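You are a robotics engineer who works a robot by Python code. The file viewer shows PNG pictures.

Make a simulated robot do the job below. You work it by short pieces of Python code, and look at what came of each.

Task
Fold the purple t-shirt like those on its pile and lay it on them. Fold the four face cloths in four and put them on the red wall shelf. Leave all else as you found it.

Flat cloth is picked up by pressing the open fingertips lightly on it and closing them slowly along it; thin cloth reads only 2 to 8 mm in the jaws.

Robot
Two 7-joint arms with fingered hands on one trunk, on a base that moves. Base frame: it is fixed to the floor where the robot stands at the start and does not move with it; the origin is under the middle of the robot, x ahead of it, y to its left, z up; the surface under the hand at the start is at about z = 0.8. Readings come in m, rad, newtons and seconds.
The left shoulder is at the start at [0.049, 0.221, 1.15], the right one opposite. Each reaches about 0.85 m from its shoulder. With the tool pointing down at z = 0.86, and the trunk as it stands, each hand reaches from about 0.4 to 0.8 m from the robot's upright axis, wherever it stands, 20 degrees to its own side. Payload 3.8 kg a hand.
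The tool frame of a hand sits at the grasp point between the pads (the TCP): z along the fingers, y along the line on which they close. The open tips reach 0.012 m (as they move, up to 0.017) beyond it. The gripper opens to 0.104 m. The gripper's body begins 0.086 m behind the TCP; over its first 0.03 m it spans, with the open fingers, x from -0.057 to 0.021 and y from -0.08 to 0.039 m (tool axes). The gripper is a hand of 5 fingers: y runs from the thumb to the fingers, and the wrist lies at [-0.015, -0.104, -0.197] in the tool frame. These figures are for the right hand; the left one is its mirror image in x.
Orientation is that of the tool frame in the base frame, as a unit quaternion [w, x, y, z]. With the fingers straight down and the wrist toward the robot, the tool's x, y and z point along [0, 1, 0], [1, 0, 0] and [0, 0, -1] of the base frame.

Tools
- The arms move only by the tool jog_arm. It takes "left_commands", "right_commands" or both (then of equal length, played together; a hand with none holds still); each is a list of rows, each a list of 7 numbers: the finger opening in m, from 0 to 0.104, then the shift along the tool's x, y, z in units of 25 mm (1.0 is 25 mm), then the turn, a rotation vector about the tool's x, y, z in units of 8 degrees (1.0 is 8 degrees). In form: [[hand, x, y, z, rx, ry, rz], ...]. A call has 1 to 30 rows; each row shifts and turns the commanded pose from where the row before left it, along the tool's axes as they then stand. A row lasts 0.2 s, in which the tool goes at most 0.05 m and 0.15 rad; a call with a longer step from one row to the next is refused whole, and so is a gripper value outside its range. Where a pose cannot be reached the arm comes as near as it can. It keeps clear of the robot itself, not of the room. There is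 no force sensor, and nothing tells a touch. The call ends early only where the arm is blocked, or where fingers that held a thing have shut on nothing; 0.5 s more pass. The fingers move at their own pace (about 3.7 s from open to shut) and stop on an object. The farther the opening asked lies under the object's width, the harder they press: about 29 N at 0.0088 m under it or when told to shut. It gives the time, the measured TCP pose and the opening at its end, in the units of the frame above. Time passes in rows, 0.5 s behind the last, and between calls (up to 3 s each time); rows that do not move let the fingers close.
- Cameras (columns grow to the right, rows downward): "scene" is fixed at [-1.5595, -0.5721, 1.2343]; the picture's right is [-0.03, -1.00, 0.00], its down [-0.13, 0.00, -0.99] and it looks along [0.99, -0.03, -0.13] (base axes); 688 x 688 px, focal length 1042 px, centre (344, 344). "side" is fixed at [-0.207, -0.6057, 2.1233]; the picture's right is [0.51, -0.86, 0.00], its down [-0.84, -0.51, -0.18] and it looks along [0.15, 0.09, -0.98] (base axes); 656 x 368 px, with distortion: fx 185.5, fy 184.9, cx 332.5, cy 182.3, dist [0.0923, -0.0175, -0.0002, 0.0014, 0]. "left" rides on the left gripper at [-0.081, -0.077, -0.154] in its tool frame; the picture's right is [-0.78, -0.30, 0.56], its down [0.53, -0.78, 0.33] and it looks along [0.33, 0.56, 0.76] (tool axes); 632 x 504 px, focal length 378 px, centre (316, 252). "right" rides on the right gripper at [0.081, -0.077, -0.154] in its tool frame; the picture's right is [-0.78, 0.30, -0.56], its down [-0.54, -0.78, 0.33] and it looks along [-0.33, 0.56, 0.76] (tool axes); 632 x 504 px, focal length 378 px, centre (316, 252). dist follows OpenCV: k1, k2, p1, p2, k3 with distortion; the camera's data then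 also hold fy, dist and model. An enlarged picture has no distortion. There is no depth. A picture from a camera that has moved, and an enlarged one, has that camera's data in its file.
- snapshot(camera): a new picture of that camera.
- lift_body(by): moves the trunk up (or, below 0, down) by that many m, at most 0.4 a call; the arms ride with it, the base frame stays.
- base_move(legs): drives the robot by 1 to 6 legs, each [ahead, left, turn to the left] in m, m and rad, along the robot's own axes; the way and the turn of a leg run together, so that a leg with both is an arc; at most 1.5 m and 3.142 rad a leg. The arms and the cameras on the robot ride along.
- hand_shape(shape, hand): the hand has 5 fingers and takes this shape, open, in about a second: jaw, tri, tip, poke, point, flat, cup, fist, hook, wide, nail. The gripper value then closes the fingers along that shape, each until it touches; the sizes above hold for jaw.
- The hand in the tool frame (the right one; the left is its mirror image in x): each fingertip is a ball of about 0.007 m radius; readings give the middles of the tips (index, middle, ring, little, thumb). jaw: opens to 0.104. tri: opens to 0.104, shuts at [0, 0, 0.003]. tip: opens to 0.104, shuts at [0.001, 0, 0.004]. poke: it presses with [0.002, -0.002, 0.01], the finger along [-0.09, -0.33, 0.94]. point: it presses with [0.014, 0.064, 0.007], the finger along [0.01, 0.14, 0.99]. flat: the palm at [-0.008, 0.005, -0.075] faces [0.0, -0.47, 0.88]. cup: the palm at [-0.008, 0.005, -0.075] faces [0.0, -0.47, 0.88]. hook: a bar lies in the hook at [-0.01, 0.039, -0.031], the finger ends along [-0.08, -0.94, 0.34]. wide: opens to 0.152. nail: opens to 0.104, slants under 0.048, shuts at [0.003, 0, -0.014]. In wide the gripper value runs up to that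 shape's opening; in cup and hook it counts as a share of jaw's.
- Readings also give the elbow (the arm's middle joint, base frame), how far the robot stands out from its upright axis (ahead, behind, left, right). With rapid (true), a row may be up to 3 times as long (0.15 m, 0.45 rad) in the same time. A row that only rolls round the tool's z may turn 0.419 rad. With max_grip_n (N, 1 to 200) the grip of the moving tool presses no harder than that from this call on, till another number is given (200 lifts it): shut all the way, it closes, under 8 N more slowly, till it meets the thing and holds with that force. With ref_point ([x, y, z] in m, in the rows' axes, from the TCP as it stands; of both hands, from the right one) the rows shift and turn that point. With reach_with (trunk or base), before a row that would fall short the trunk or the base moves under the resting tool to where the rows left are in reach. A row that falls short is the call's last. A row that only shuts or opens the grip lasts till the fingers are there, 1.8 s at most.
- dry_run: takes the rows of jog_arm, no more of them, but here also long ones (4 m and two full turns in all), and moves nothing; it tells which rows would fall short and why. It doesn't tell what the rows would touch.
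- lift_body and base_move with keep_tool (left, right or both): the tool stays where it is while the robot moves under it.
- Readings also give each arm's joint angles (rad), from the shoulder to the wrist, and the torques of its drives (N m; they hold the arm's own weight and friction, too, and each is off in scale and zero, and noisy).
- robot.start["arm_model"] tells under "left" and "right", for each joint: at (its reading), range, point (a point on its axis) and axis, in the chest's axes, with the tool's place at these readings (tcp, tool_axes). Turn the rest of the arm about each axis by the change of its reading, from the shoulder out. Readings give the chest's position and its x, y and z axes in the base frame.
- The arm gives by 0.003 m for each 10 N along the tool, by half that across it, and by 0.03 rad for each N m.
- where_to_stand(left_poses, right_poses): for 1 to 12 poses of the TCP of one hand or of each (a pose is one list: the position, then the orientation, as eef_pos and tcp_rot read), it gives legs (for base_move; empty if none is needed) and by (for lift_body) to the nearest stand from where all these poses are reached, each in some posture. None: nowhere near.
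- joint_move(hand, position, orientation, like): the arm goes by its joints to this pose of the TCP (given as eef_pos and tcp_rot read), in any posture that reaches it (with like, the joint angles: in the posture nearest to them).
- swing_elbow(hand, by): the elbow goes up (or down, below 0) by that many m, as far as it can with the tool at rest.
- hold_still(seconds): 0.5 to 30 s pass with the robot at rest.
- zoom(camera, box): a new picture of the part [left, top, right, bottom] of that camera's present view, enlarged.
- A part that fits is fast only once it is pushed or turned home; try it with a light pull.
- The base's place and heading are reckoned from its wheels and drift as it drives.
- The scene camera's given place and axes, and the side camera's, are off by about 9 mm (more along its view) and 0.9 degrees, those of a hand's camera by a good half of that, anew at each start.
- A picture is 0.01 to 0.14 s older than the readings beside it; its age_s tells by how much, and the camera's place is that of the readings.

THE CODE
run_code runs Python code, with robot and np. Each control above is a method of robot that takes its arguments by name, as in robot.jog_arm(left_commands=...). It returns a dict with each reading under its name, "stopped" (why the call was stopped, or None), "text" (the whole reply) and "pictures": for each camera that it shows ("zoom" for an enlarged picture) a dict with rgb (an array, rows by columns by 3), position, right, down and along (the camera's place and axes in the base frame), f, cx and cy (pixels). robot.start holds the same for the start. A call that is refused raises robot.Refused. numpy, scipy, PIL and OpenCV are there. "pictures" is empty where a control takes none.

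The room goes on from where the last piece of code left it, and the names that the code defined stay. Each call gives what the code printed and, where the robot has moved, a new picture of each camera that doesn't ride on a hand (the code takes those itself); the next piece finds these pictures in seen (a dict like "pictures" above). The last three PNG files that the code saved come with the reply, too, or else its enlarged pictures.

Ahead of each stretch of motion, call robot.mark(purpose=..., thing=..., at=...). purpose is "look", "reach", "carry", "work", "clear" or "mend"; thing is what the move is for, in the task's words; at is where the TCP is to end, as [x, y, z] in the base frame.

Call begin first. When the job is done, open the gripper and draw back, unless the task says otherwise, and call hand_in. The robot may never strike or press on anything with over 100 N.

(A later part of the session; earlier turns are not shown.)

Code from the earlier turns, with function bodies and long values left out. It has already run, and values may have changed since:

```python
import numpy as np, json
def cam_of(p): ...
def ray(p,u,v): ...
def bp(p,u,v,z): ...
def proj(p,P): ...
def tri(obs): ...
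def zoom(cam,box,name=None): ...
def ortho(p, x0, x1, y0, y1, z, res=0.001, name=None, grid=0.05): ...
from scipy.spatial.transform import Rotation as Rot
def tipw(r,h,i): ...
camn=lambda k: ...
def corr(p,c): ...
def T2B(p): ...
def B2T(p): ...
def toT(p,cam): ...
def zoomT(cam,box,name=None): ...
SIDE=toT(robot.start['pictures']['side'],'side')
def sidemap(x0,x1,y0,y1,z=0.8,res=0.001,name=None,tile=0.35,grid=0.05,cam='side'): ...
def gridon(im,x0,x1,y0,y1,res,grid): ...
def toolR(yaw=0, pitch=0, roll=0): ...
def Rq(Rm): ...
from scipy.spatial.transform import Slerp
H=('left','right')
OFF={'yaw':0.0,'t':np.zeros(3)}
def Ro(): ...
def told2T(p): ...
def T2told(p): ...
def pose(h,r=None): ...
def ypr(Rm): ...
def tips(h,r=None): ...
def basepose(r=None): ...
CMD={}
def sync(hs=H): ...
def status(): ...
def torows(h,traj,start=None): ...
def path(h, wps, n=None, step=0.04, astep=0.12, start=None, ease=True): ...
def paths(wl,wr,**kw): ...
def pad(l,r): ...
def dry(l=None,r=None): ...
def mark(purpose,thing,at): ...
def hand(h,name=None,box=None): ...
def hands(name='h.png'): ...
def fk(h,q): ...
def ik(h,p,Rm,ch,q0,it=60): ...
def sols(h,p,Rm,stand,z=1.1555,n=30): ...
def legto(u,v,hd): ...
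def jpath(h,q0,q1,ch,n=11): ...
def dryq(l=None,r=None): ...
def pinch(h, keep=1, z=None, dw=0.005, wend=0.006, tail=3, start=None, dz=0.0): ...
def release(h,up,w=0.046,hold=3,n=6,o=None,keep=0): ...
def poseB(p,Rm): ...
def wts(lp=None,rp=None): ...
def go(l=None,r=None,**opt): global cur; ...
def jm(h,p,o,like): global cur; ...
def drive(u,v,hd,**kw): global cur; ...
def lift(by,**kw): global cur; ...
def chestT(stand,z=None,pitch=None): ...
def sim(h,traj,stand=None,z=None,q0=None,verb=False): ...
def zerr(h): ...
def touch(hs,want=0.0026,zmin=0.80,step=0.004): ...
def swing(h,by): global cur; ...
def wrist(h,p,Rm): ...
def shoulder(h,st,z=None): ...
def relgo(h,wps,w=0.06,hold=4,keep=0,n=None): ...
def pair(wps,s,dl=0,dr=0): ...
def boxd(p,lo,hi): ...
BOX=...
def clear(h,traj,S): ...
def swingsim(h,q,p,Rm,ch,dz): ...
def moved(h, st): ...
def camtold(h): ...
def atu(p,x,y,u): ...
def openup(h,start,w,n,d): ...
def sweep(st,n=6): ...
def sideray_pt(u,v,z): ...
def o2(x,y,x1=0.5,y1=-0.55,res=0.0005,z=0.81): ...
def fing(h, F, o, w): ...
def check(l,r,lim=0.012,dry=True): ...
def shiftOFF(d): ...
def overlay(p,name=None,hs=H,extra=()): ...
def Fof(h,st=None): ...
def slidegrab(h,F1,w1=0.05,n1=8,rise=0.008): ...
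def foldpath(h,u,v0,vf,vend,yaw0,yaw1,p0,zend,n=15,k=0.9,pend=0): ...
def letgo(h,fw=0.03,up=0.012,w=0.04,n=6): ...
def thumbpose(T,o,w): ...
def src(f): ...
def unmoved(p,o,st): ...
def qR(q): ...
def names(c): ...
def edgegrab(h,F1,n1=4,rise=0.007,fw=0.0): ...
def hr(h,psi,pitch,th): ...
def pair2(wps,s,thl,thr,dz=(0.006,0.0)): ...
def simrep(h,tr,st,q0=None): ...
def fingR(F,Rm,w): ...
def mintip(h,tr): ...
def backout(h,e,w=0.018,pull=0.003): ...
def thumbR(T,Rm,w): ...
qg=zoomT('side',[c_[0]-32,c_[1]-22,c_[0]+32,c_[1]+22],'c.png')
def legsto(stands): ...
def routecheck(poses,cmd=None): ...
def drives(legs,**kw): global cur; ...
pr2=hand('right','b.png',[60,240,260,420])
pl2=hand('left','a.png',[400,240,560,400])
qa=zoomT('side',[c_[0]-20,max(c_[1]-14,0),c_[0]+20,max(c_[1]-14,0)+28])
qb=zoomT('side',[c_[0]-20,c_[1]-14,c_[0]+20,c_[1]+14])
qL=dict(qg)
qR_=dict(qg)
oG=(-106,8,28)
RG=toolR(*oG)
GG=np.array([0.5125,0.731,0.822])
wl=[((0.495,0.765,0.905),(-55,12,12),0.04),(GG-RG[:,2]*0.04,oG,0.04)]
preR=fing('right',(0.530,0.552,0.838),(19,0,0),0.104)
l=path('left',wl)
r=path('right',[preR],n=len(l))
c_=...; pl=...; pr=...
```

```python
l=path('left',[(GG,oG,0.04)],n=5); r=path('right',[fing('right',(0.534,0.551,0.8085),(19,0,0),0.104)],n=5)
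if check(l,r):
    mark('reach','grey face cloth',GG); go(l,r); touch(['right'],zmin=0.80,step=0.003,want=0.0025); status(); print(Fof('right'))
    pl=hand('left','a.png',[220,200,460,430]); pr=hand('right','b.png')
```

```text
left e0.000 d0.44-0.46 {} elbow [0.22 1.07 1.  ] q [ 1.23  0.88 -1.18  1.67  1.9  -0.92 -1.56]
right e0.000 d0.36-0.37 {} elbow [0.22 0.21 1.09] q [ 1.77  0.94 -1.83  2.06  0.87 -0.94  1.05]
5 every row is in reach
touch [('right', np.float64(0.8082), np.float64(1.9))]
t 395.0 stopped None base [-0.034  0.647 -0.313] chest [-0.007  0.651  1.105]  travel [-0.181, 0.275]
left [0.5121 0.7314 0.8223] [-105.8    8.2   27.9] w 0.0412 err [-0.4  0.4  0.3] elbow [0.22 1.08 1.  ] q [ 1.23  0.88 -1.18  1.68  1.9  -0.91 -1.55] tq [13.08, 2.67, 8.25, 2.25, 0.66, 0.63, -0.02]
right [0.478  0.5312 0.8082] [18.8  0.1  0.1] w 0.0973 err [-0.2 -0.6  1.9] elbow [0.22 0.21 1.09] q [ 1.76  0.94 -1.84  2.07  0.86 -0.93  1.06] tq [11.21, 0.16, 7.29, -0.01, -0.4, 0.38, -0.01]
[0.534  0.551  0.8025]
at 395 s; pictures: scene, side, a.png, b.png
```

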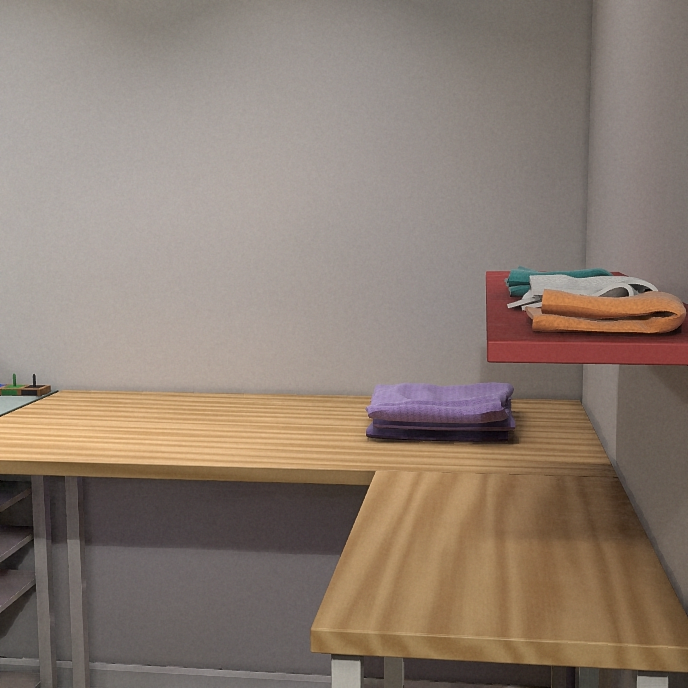

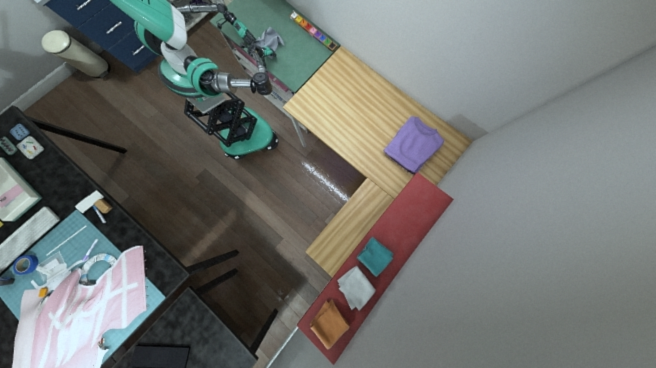

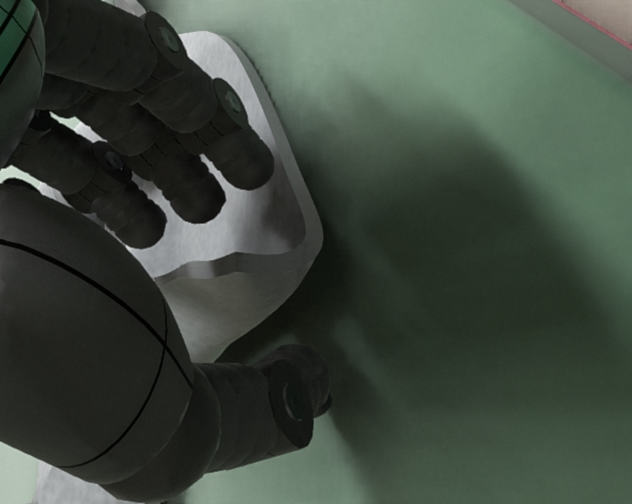

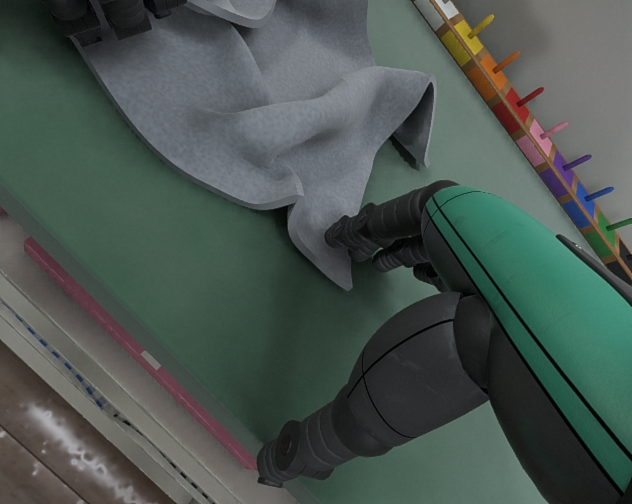

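```python
l0=[(GG,RG,w if w>=0.013 else 0.0) for w in np.arange(0.035,0.0,-0.005)]; l0+=[l0[-1]]*1
r0=[tuple(CMD['right'])]*len(l0)
W=0.0973; F0=CMD['right'][0]+CMD['right'][1]@np.array([0,0.007+W/2,0.0038]); print(F0)
N=11; r1=[]
for i in range(1,N+1):
    s_=i/N; s_=0.5*s_+0.25*(1-np.cos(np.pi*s_)); F=F0+(np.array([0.425,0.552,F0[2]-0.001])-F0)*s_
    pit=42*np.clip((s_-0.18)/0.75,0,1); yaw=19-8*s_
    p_,R_,_w=fing('right',F,(yaw,pit,0),W); r1.append((p_,R_,0.104))
l1=path('left',[(GG+[-0.03,0.003,0.02],(-98,10,24),0.0),(GG+[-0.065,0.008,0.03],(-85,14,18),0.0)],start=l0[-1],n=N)
print(mintip('right',[(a[0],a[1],W) for a in r1])[:,3].round(3))
if check(l0+l1,r0+r1):
    mark('reach','grey face cloth',r1[-1][0]); go(l0+l1,r0+r1); status()
    pl=hand('left','a.png',[220,200,460,430]); pr=hand('right'); overlay(pr,'b.png',hs=('right',),extra=[(0.423,0.56,0.797),(0.423,0.62,0.797)])
    c_=proj(SIDE,np.array([0.50,0.64,0.83])); q1=zoomT('side',[c_[0]-30,c_[1]-22,c_[0]+30,c_[1]+22],'c.png')
```

```text
[0.53083251 0.54990935 0.8025    ]
[[0.418 0.514 0.803]
 [0.41  0.516 0.803]
 [0.4   0.517 0.798]
 [0.389 0.519 0.787]
 [0.379 0.522 0.774]
 [0.37  0.525 0.762]
 [0.363 0.528 0.751]
 [0.357 0.531 0.74 ]
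 [0.353 0.533 0.732]
 [0.349 0.535 0.727]
 [0.343 0.536 0.727]]
left e0.000 d0.38-0.46 {} elbow [0.17 1.12 1.03] q [ 1.21  1.12 -1.18  2.04  1.75 -0.71 -0.96]
right e0.000 d0.29-0.37 {('green', 'palm'): 0.036} elbow [0.15 0.19 0.98] q [ 1.06  1.03 -1.9   2.33 -0.86 -1.3   1.87]
20 every row is in reach
t 400.9 stopped None base [-0.034  0.647 -0.313] chest [-0.007  0.65   1.106]  travel [-0.181, 0.275]
left [0.4477 0.7387 0.8518] [-84.9  13.9  17.9] w 0.0025 err [ 0.2 -0.3 -0.2] elbow [0.17 1.12 1.03] q [ 1.23  1.13 -1.22  2.05  1.74 -0.7  -0.94] tq [11.11, 2.91, 7.78, 1.57, 0.4, 0.79, -0.04]
right [0.3815 0.5433 0.7673] [11.1 42.   0. ] w 0.0967 err [-0.4 -0.4  0.2] elbow [0.16 0.19 0.99] q [ 1.16  1.02 -2.02  2.33 -0.85 -1.33  1.92] tq [7.44, 2.94, 4.78, 4.57, -0.75, -0.15, -0.08]
at 401 s; pictures: scene, side, a.png, b.png, c.png
```

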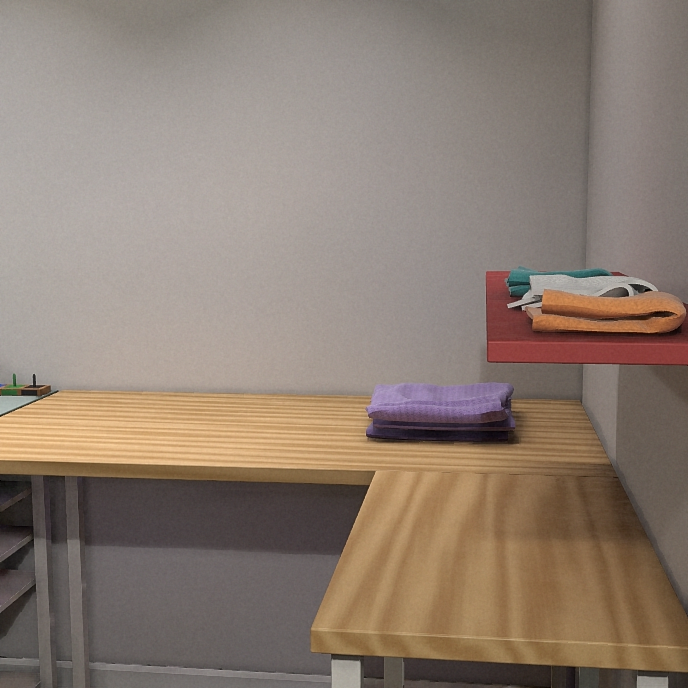

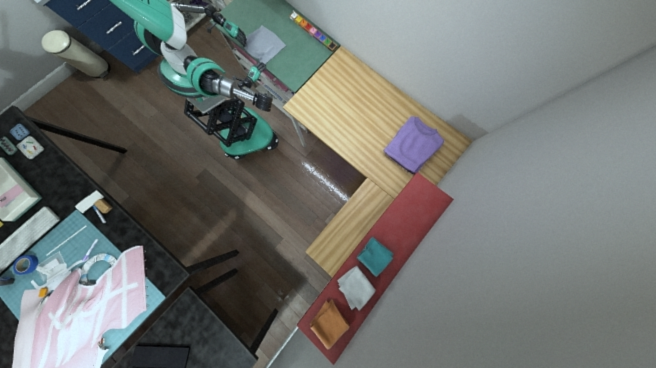

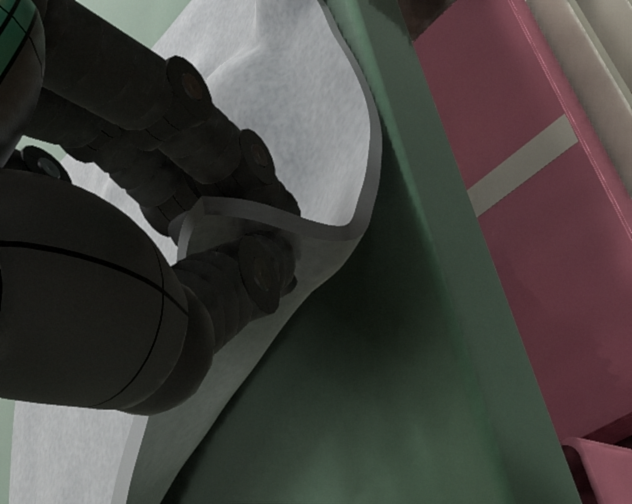

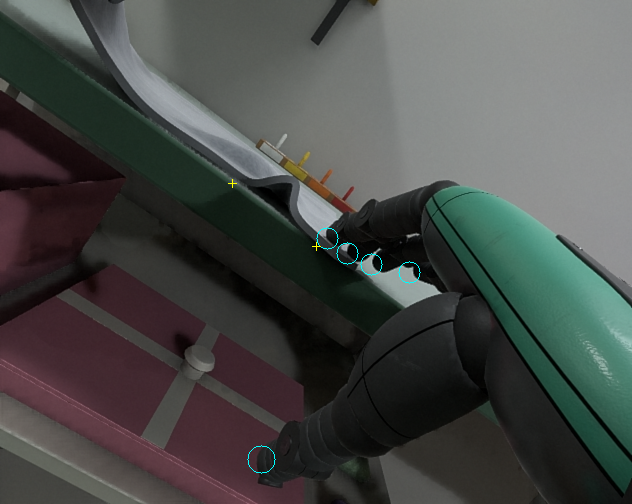

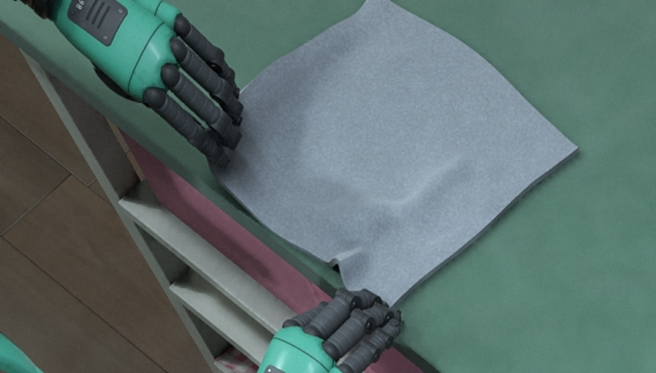

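```python
pr=hand('right',None,[250,160,410,300]); overlay(pr,'a.png',hs=('right',),extra=[(0.423,0.56,0.797),(0.423,0.58,0.797),(0.423,0.54,0.797)])
c_=proj(SIDE,np.array([0.44,0.555,0.80])); q1=zoomT('side',[c_[0]-12,c_[1]-8,c_[0]+12,c_[1]+8]); q1['position']=q1['position']-[0.019,0,0]; overlay(q1,'b.png',hs=('right',),extra=[(0.42,0.50,0.797),(0.42,0.62,0.797)])
pl=hand('left'); overlay(pl,'c.png',hs=('right',)); print(tips('right'))
```

```text
[[0.42598865 0.55743055 0.80454102]
 [0.42974797 0.54125165 0.8035814 ]
 [0.43014996 0.52472009 0.80739923]
 [0.41932517 0.50751982 0.81880734]
 [0.33843898 0.53496933 0.72645845]]
at 404 s; pictures: a.png, b.png, c.png
```

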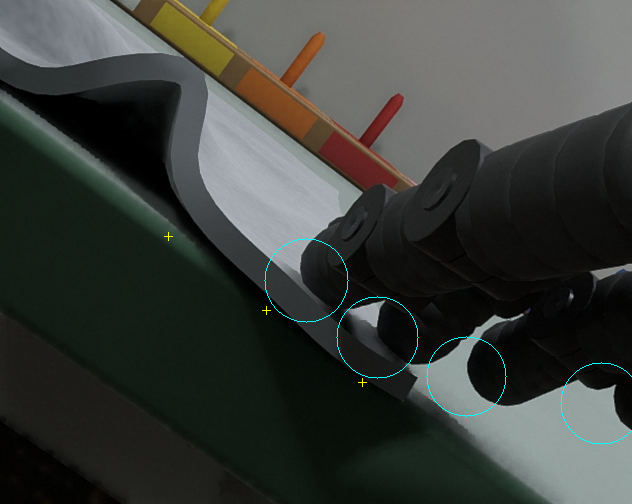

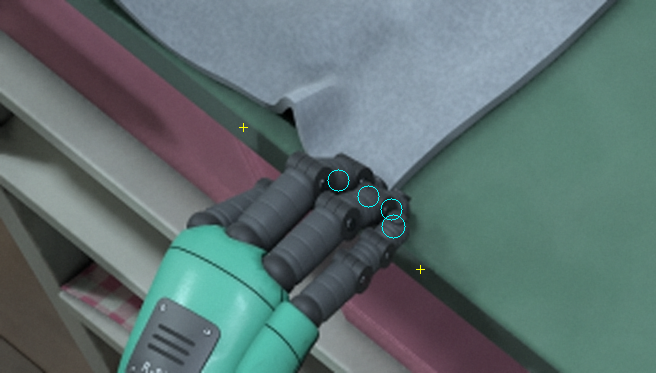

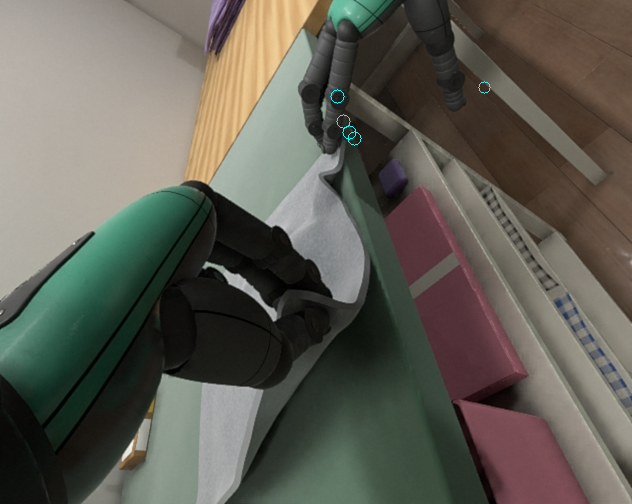

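```python
pl=hand('left','a.png',[290,95,390,195]); pl['position']=pl['position']+[0,0,-0.006]
print(pl['position'],pl['f'])
for px in [(300,300),(400,300)]: print(bp(pl,*px,0.80))
```

```text
[0.32160512 0.83992307 0.94618816] 1904.0
[0.44866132 0.55217915 0.8       ]
[0.42824668 0.57981717 0.8       ]
at 406 s; pictures: a.png
```

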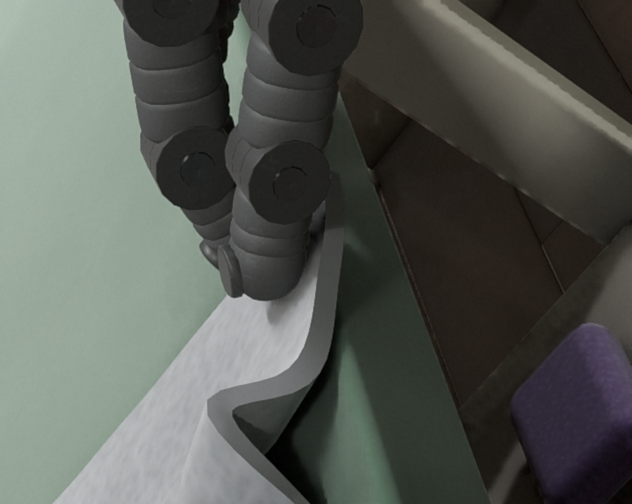

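```python
oS=(11,42,0); fw=lambda F,w=W:(fing('right',F,oS,w)[0],toolR(*oS),0.104)
r=[fw((0.427,0.553,0.809)),fw((0.436,0.555,0.809)),fw((0.438,0.555,0.7995)),fw((0.438,0.555,0.7995))]
go(None,r); print(zerr('right'))
touch(['right'],zmin=0.755,step=0.002,want=0.002)
F0=CMD['right'][0]+CMD['right'][1]@np.array([0,0.007+W/2,0.0038]); print(F0)
r=[fw(F0+np.array([-0.02,0,0])*s_) for s_ in (0.2,0.55,0.85,1.0)]
F2=F0+[-0.02,0,0.010]; r+=[fw(F2)]
go(None,r); pl=hand('left','a.png',[290,95,390,195]); pr=hand('right','b.png',[250,160,410,300]); status()
```

```text
0.0008131679070564335
touch [('right', np.float64(0.7647), np.float64(2.7))]
[0.438      0.555      0.79641317]
t 411.8 stopped None base [-0.034  0.647 -0.313] chest [-0.007  0.65   1.105]  travel [-0.181, 0.275]
left [0.4474 0.7388 0.8524] [-84.9  13.9  17.9] w 0.0025 err [-0.1 -0.2  0.4] elbow [0.17 1.12 1.03] q [ 1.23  1.13 -1.22  2.05  1.74 -0.7  -0.94] tq [10.62, 3.71, 8.04, 1.61, 0.4, 0.76, -0.01]
right [0.3744 0.5463 0.7718] [10.9 41.8 -0.1] w 0.0936 err [-0.5 -0.3 -0.2] elbow [0.16 0.19 0.99] q [ 1.16  1.02 -2.02  2.36 -0.85 -1.36  1.9 ] tq [7.81, 2.88, 5.17, 4.79, -0.97, -0.3, -0.09]
at 412 s; pictures: scene, side, a.png, b.png
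```

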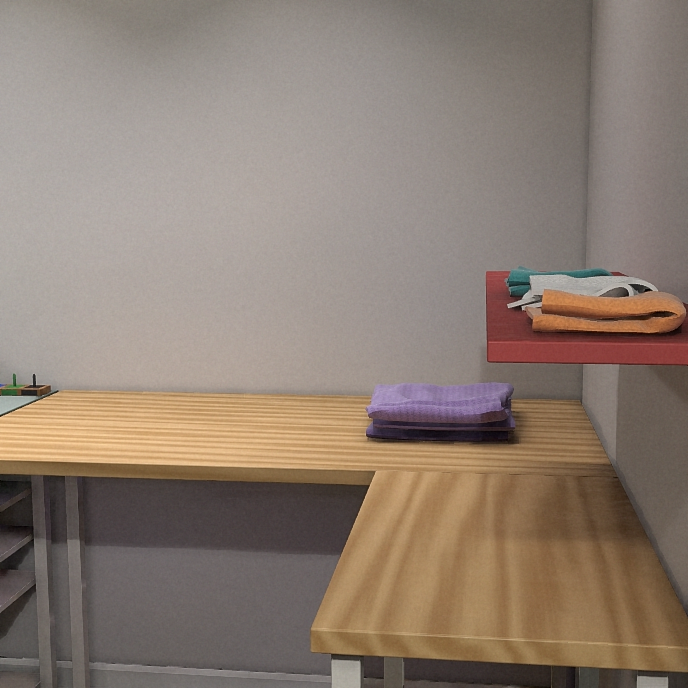

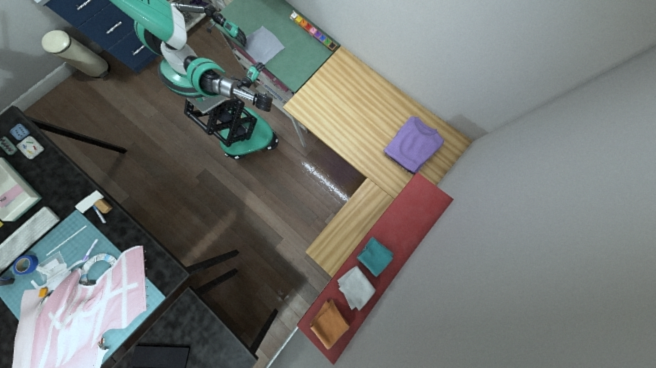

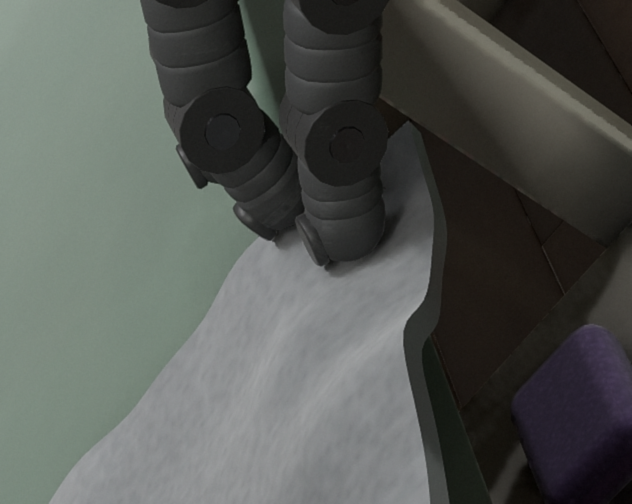

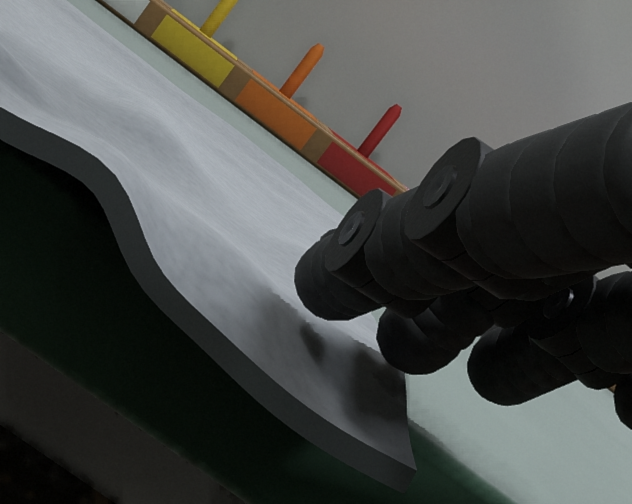

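```python
T0=tips('right')[4]; r=[]
ws=list(np.arange(0.089,0.003,-0.0052))
for w in ws:
    a_=np.clip((0.094-w)/(0.094-0.058),0,1); b_=np.clip((0.058-w)/(0.058-0.005),0,1)
    T=T0+(np.array([0.406,0.551,0.758])-T0)*a_+np.array([0.006,0,0.046])*b_
    r.append(thumbR(T,toolR(11,42+13*a_,0),w)[:2]+(w if w>=0.013 else 0.0,))
r+=[r[-1]]*2
T_=mintip('right',r); print(np.c_[T_[:,3],T_[:,0]].round(3))
if check(None,r):
    mark('reach','grey face cloth',r[-1][0]); go(None,r); status()
    pl=hand('left','a.png',[270,85,410,215]); pr=hand('right','b.png',[220,230,420,400])
```

```text
[[0.341 0.54  0.734 0.415 0.56  0.806]
 [0.352 0.542 0.738 0.419 0.561 0.808]
 [0.363 0.543 0.742 0.424 0.562 0.811]
 [0.374 0.545 0.746 0.43  0.562 0.813]
 [0.385 0.547 0.75  0.435 0.563 0.814]
 [0.395 0.549 0.754 0.441 0.564 0.816]
 [0.406 0.551 0.758 0.446 0.565 0.817]
 [0.406 0.551 0.762 0.444 0.564 0.817]
 [0.407 0.551 0.767 0.442 0.564 0.817]
 [0.408 0.551 0.771 0.439 0.563 0.818]
 [0.408 0.551 0.776 0.437 0.563 0.818]
 [0.409 0.551 0.78  0.435 0.562 0.818]
 [0.409 0.551 0.785 0.432 0.562 0.818]
 [0.41  0.551 0.789 0.43  0.561 0.819]
 [0.41  0.551 0.794 0.428 0.56  0.819]
 [0.414 0.552 0.803 0.422 0.559 0.815]
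 [0.413 0.551 0.805 0.421 0.559 0.817]
 [0.413 0.551 0.805 0.421 0.559 0.817]
 [0.413 0.551 0.805 0.421 0.559 0.817]]
right e0.000 d0.30-0.34 {('green', 'palm'): 0.038} elbow [0.15 0.19 0.97] q [ 0.99  1.01 -1.78  2.27 -1.05 -1.3   1.91]
19 every row is in reach
t 418.4 stopped None base [-0.034  0.647 -0.313] chest [-0.007  0.65   1.106]  travel [-0.181, 0.275]
left [0.4474 0.7389 0.8522] [-84.9  13.9  17.9] w 0.0025 err [-0.1 -0.1  0.2] elbow [0.17 1.12 1.03] q [ 1.23  1.13 -1.22  2.05  1.74 -0.7  -0.94] tq [10.51, 2.75, 7.91, 1.79, 0.41, 0.85, -0.01]
right [0.4154 0.5514 0.8128] [11.1 54.9 -0.2] w 0.0 err [ 0.  -0.3 -0.7] elbow [0.18 0.2  0.99] q [ 1.2   0.98 -2.01  2.28 -1.01 -1.39  1.98] tq [7.85, 1.75, 5.61, 4.11, -0.99, -0.46, -0.07]
at 418 s; pictures: scene, side, a.png, b.png
```

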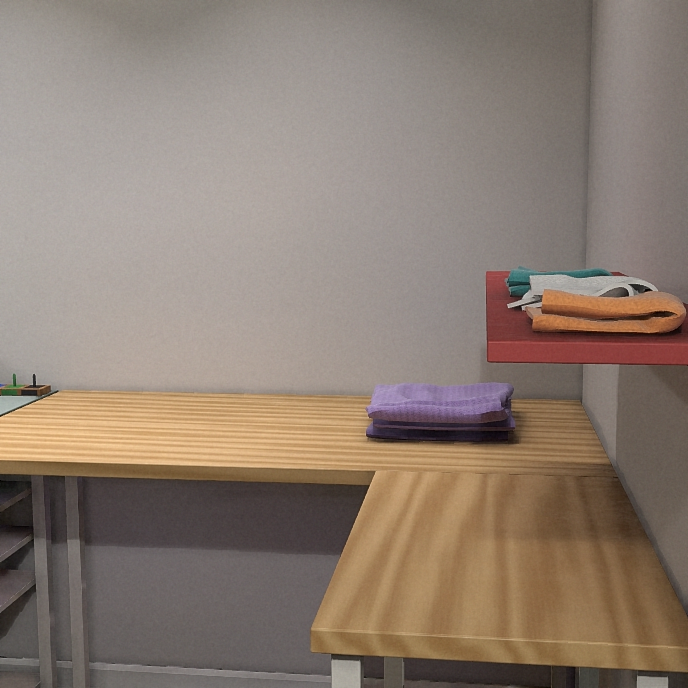

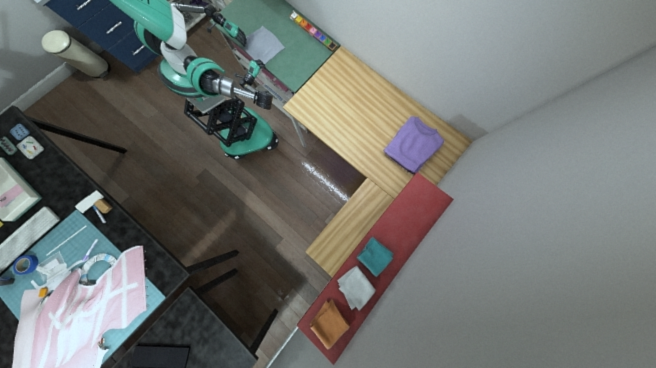

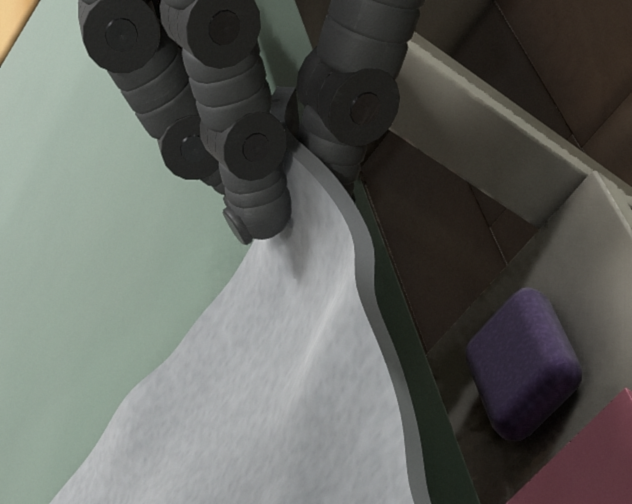

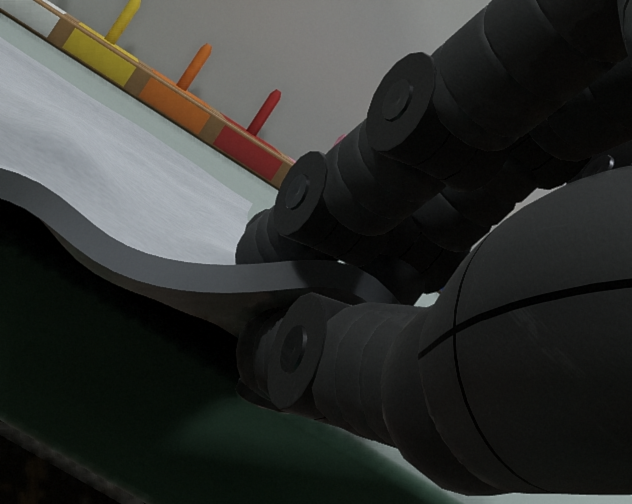

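```python
wl,wr=pair2([((0.455,0.65,0.985),0,14,0.213),((0.432,0.648,1.075),0,2,0.22)],0.22,33,11)
Rmid=Slerp([0,1],Rot.from_matrix(np.array([CMD['left'][1],wl[0][1]])))(0.5).as_matrix()
wl=[((0.458,0.748,0.912),Rmid,None)]+wl; wr=[((0.445,0.546,0.89),hr('right',3,32,8),None)]+wr
l,r=paths(wl,wr,step=0.035)
print([round(float(np.linalg.norm(a[0]-b[0])),3) for a,b in zip(l,r)])
if check(l,r):
    mark('carry','grey face cloth',r[-1][0]); go(l,r); status()
    pl=hand('left','a.png'); pr=hand('right','b.png')
    legs,poses=legsto([(-0.2,0.3,-40),(-0.28,-0.17,-90)]); print(legs, routecheck(poses))
```

```text
[0.195, 0.195, 0.196, 0.197, 0.198, 0.199, 0.201, 0.202, 0.203, 0.204, 0.206, 0.208, 0.21, 0.213, 0.215, 0.217, 0.218, 0.218, 0.219, 0.219, 0.22]
left e0.000 d0.29-0.37 {} elbow [0.17 1.13 1.09] q [ 1.56  1.18 -0.88  2.25  1.44 -1.23  1.28]
right e0.002 d0.26-0.34 {} elbow [0.22 0.2  1.13] q [ 1.85  0.95 -1.12  2.18  1.33 -1.58  1.25]
21 every row is in reach
t 423.1 stopped None base [-0.034  0.647 -0.313] chest [-0.007  0.65   1.106]  travel [-0.181, 0.275]
left [0.4318 0.7584 1.081 ] [ -1.2   2.1 -32.8] w 0.0025 err [-0.2  0.4  0. ] elbow [0.17 1.13 1.09] q [ 1.58  1.18 -0.89  2.26  1.44 -1.24  1.29] tq [9.31, 0.65, 6.7, -2.11, -0.49, 0.82, -0.12]
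right [0.4313 0.538  1.0742] [ 0.2  1.8 11. ] w 0.0 err [-0.7  0.  -0.8] elbow [0.2  0.2  1.15] q [ 2.03  1.   -1.3   2.19  1.4  -1.48  1.27] tq [11.64, -1.01, 7.75, -3.1, -0.54, 0.32, -0.11]
leg dist 0.511 max u -0.041
[[-0.036682968350363186, -0.3907463827724829, -0.6926646259971647], [0.40488071744779264, -0.27993360029872594, -0.8726646259971648]] {}
at 423 s; pictures: scene, side, a.png, b.png
```

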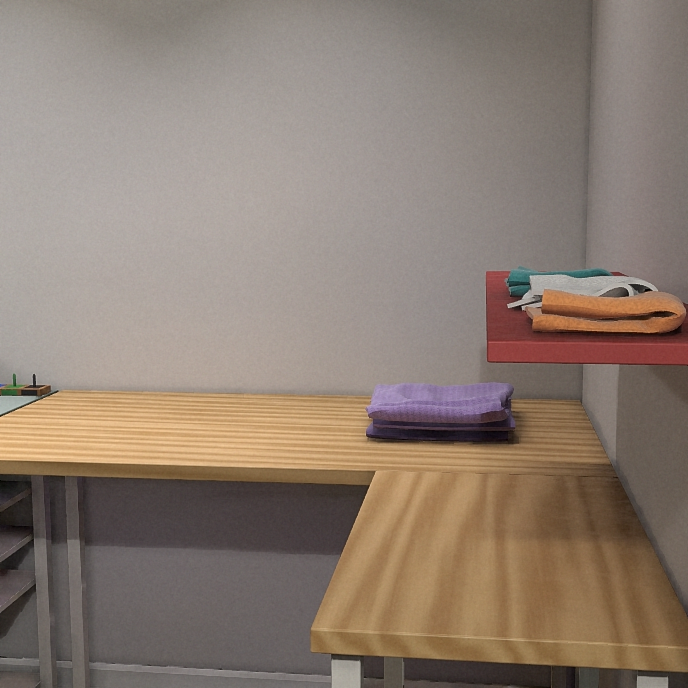

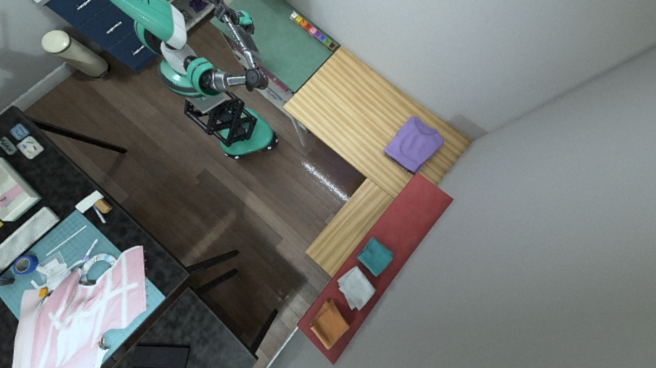

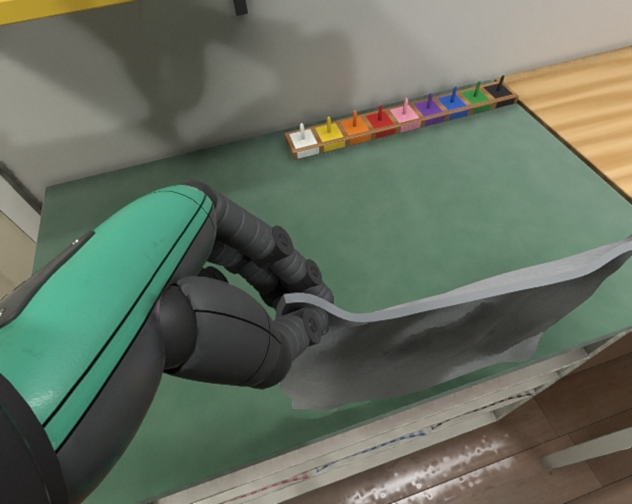

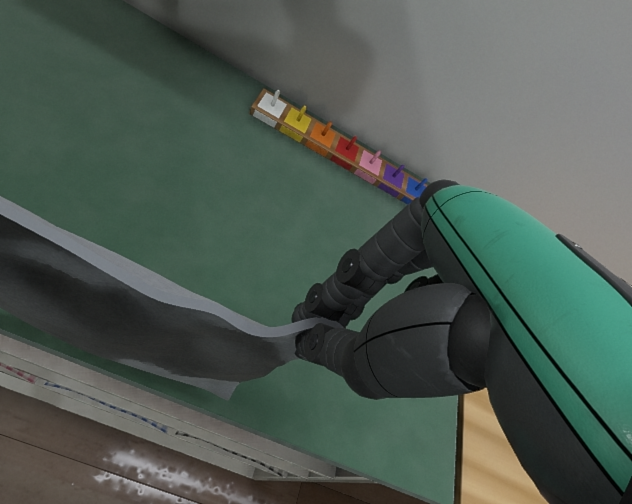

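```python
legs,poses=legsto([(-0.17,0.3,-40),(-0.285,-0.163,-90)]); print(routecheck(poses))
mark('carry','grey face cloth',(-0.39,-0.63,1.075)); drives(legs); status()
c_=proj(SIDE,(tips('left').mean(0)+tips('right').mean(0))/2); q1=zoomT('side',[c_[0]-40,c_[1]-28,c_[0]+40,c_[1]+28]); overlay(q1,'a.png')
q3=zoomT('scene',[220,280,480,640]); overlay(q3,'b.png')
for h in H:
    t=tips(h)[4]; print(h,proj(q1,t).round(0),(proj(q1,t+[0.01,0,0])-proj(q1,t)).round(1),(proj(q1,t+[0,0.01,0])-proj(q1,t)).round(1),proj(q3,t).round(0),(proj(q3,t+[0,0.01,0])-proj(q3,t)).round(1))
```

```text
leg dist 0.49 max u -0.038
{}
t 429.5 stopped None base [ -0.275  -0.159 -88.205] chest [-0.278 -0.187  1.106]  travel [-0.181, 0.276]
left [-0.1519 -0.6211  1.0806] [-89.    2.4 -32.9] w 0.0025 err [0. 0. 0.] elbow [ 0.21 -0.34  1.09] q [ 1.58  1.18 -0.89  2.26  1.44 -1.23  1.29] tq [9.82, 0.86, 6.97, -2.09, -0.46, 0.76, -0.13]
right [-0.3719 -0.63    1.0742] [-87.2   2.1  10.8] w 0.0 err [0. 0. 0.] elbow [-0.72 -0.42  1.15] q [ 2.03  1.   -1.3   2.19  1.4  -1.48  1.26] tq [11.25, -1.29, 7.51, -3.06, -0.62, 0.39, -0.06]
left [415.  83.] [ 8.1 -9.5] [-9.2 -8.2] [275. 102.] [-15.1  -0.2]
right [238. 295.] [  8.5 -10. ] [-9.2 -8.6] [214. 171.] [-17.9  -0.3]
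at 430 s; pictures: scene, side, a.png, b.png
```

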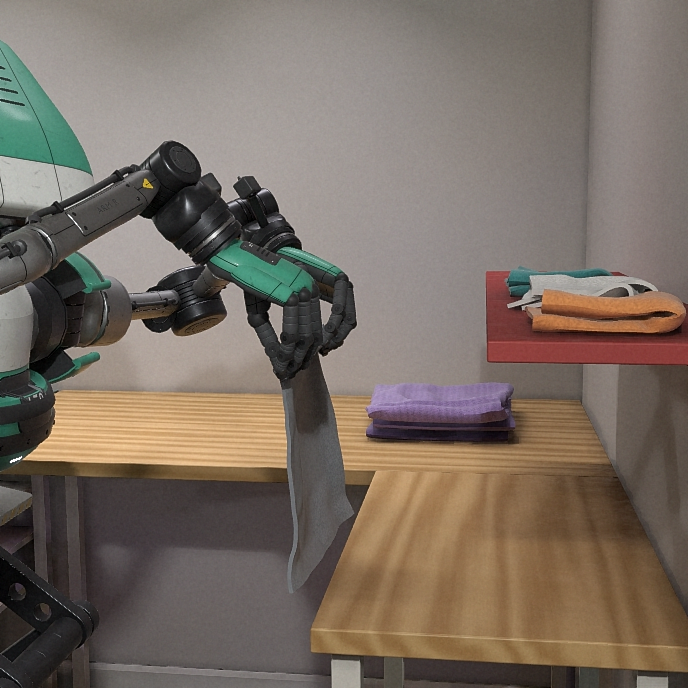

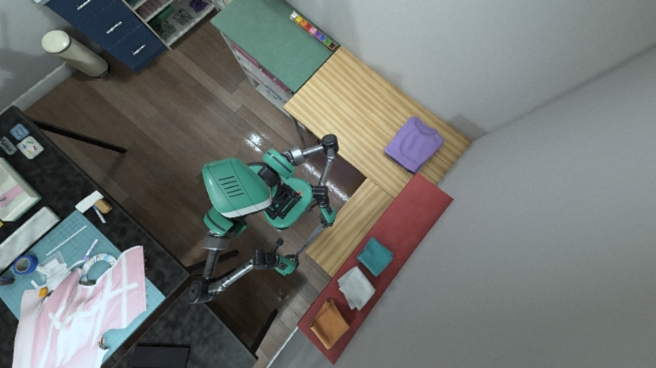

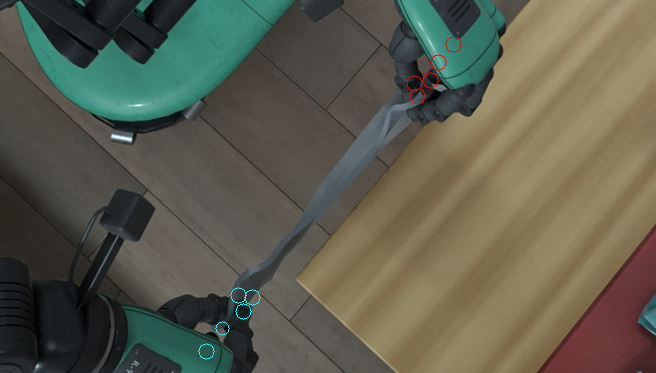

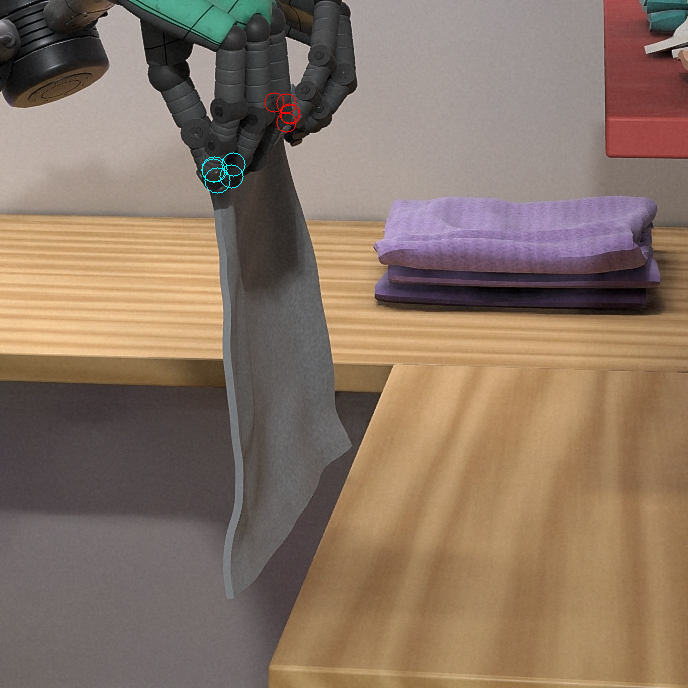

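```python
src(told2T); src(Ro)
pl=hand('left'); pr=hand('right')
ex=[(u_,-0.835,1.127) for u_ in np.arange(-0.55,0.4,0.1)]+[(u_,-1.056,0.797) for u_ in np.arange(-0.39,0.3,0.1)]+[(u_,-0.653,0.797) for u_ in np.arange(-0.39,0.3,0.1)]+[(-0.391,v_,0.797) for v_ in np.arange(-0.65,-1.06,-0.1)]+[(0.287,v_,0.797) for v_ in np.arange(-0.65,-1.06,-0.1)]
vis=lambda p:[e for e in ex if (np.array(e)-p['position'])@p['along']>0.05]
overlay(pl,'a.png',hs=(),extra=vis(pl)); overlay(pr,'b.png',hs=(),extra=vis(pr));
```

```text
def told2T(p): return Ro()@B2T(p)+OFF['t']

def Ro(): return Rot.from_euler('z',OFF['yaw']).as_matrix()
at 432 s; pictures: a.png, b.png
```

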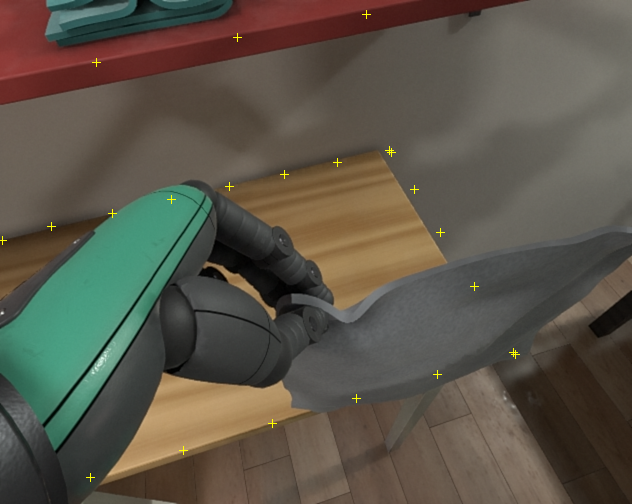

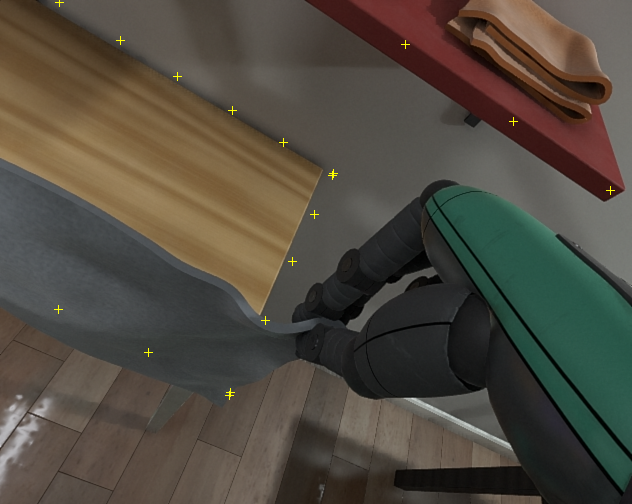

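```python
def yawOFF(deg,about,d=(0,0)):
    Rz=Rot.from_euler('z',deg,degrees=True).as_matrix(); a_=np.r_[about[:2],0]; d=np.r_[d,0]
    OFF['yaw']+=np.radians(deg); OFF['t']=Rz@(OFF['t']-a_)+a_+d
    for h in H: CMD[h]=[Rz@(CMD[h][0]-a_)+a_+d,Rz@CMD[h][1],CMD[h][2]]
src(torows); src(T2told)
yawOFF(-1.3,CMD['right'][0],(-0.006,-0.001)); status()
uc=-0.2815
wl,wr=pair2([((uc,-0.634,1.0),-90,2),((uc,-0.75,0.918),-90,12),((uc,-0.882,0.868),-90,20)],0.222,33,11)
l,r=paths(wl,wr,step=0.034)
print(np.round(torows('right',r[:2]),2))
ok=check(l,r)
```

```text
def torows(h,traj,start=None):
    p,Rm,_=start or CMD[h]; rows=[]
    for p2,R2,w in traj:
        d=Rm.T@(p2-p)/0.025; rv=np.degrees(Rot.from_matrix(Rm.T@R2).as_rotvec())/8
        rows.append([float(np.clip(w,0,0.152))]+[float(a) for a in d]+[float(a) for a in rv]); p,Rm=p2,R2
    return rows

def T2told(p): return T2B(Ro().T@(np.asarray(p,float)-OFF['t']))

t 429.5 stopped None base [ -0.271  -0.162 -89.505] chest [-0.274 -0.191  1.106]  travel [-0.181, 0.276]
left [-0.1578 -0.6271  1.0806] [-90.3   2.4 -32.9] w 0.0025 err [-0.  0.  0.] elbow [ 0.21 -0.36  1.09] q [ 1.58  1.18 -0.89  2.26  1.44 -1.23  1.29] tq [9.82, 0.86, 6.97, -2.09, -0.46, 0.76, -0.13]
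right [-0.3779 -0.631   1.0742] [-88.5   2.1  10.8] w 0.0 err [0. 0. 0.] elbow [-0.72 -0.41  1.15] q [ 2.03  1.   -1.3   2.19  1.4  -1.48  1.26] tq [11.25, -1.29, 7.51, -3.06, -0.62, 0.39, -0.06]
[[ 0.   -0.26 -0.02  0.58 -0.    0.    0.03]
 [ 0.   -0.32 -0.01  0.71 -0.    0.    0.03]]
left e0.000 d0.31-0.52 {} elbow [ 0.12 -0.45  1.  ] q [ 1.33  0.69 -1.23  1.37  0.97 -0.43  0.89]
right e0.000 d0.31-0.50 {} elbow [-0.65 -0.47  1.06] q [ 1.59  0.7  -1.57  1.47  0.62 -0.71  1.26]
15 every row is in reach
at 432 s; pictures: scene, side
```

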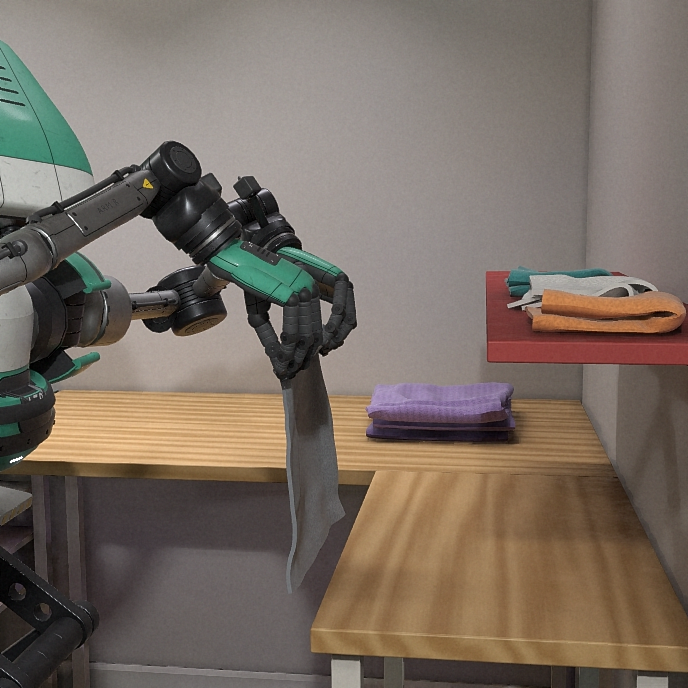

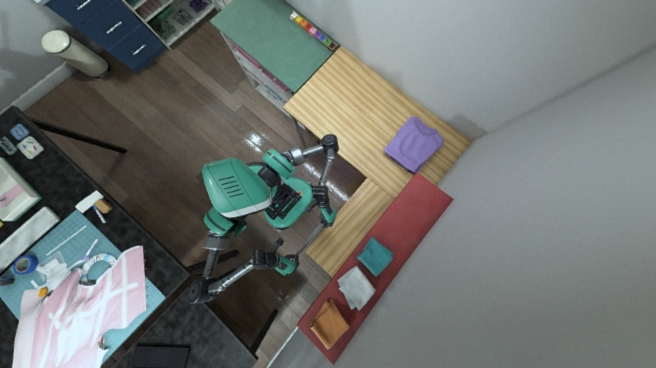

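```python
wl,wr=pair2([((uc+0.005,-0.613,1.045),-90,0),((uc,-0.618,0.995),-90,0),((uc,-0.75,0.918),-90,12),((uc,-0.882,0.868),-90,20)],0.222,33,11)
l,r=paths(wl,wr,step=0.034)
if check(l,r):
    mark('work','grey face cloth',r[-1][0]); go(l,r); status()
    sidemap(-0.48,-0.08,-0.92,-0.6,z=0.80,res=0.0007,name='a.png'); q3=zoomT('scene',[300,420,600,680],'b.png')
```

```text
left e0.000 d0.30-0.52 {} elbow [ 0.12 -0.45  1.  ] q [ 1.33  0.69 -1.23  1.37  0.97 -0.43  0.88]
right e0.000 d0.30-0.50 {} elbow [-0.65 -0.47  1.06] q [ 1.59  0.7  -1.57  1.47  0.62 -0.71  1.26]
15 every row is in reach
t 435.7 stopped None base [ -0.271  -0.162 -89.505] chest [-0.273 -0.19   1.105]  travel [-0.181, 0.276]
left [-0.1703 -0.882   0.8746] [-102.7   23.4  -30.8] w 0.0022 err [0.2 0.  0.6] elbow [ 0.12 -0.45  1.  ] q [ 1.32  0.7  -1.23  1.39  0.98 -0.44  0.87] tq [15.9, 0.98, 8.74, 1.73, -0.21, 1.17, -0.04]
right [-0.392  -0.8813  0.8681] [-86.1  20.3  10.4] w 0.0 err [0.5 0.7 0.1] elbow [-0.66 -0.47  1.06] q [ 1.6   0.7  -1.57  1.49  0.61 -0.72  1.27] tq [16.45, 0.97, 9.22, 0.58, -0.67, 0.41, 0.0]
at 436 s; pictures: scene, side, a.png, b.png
```

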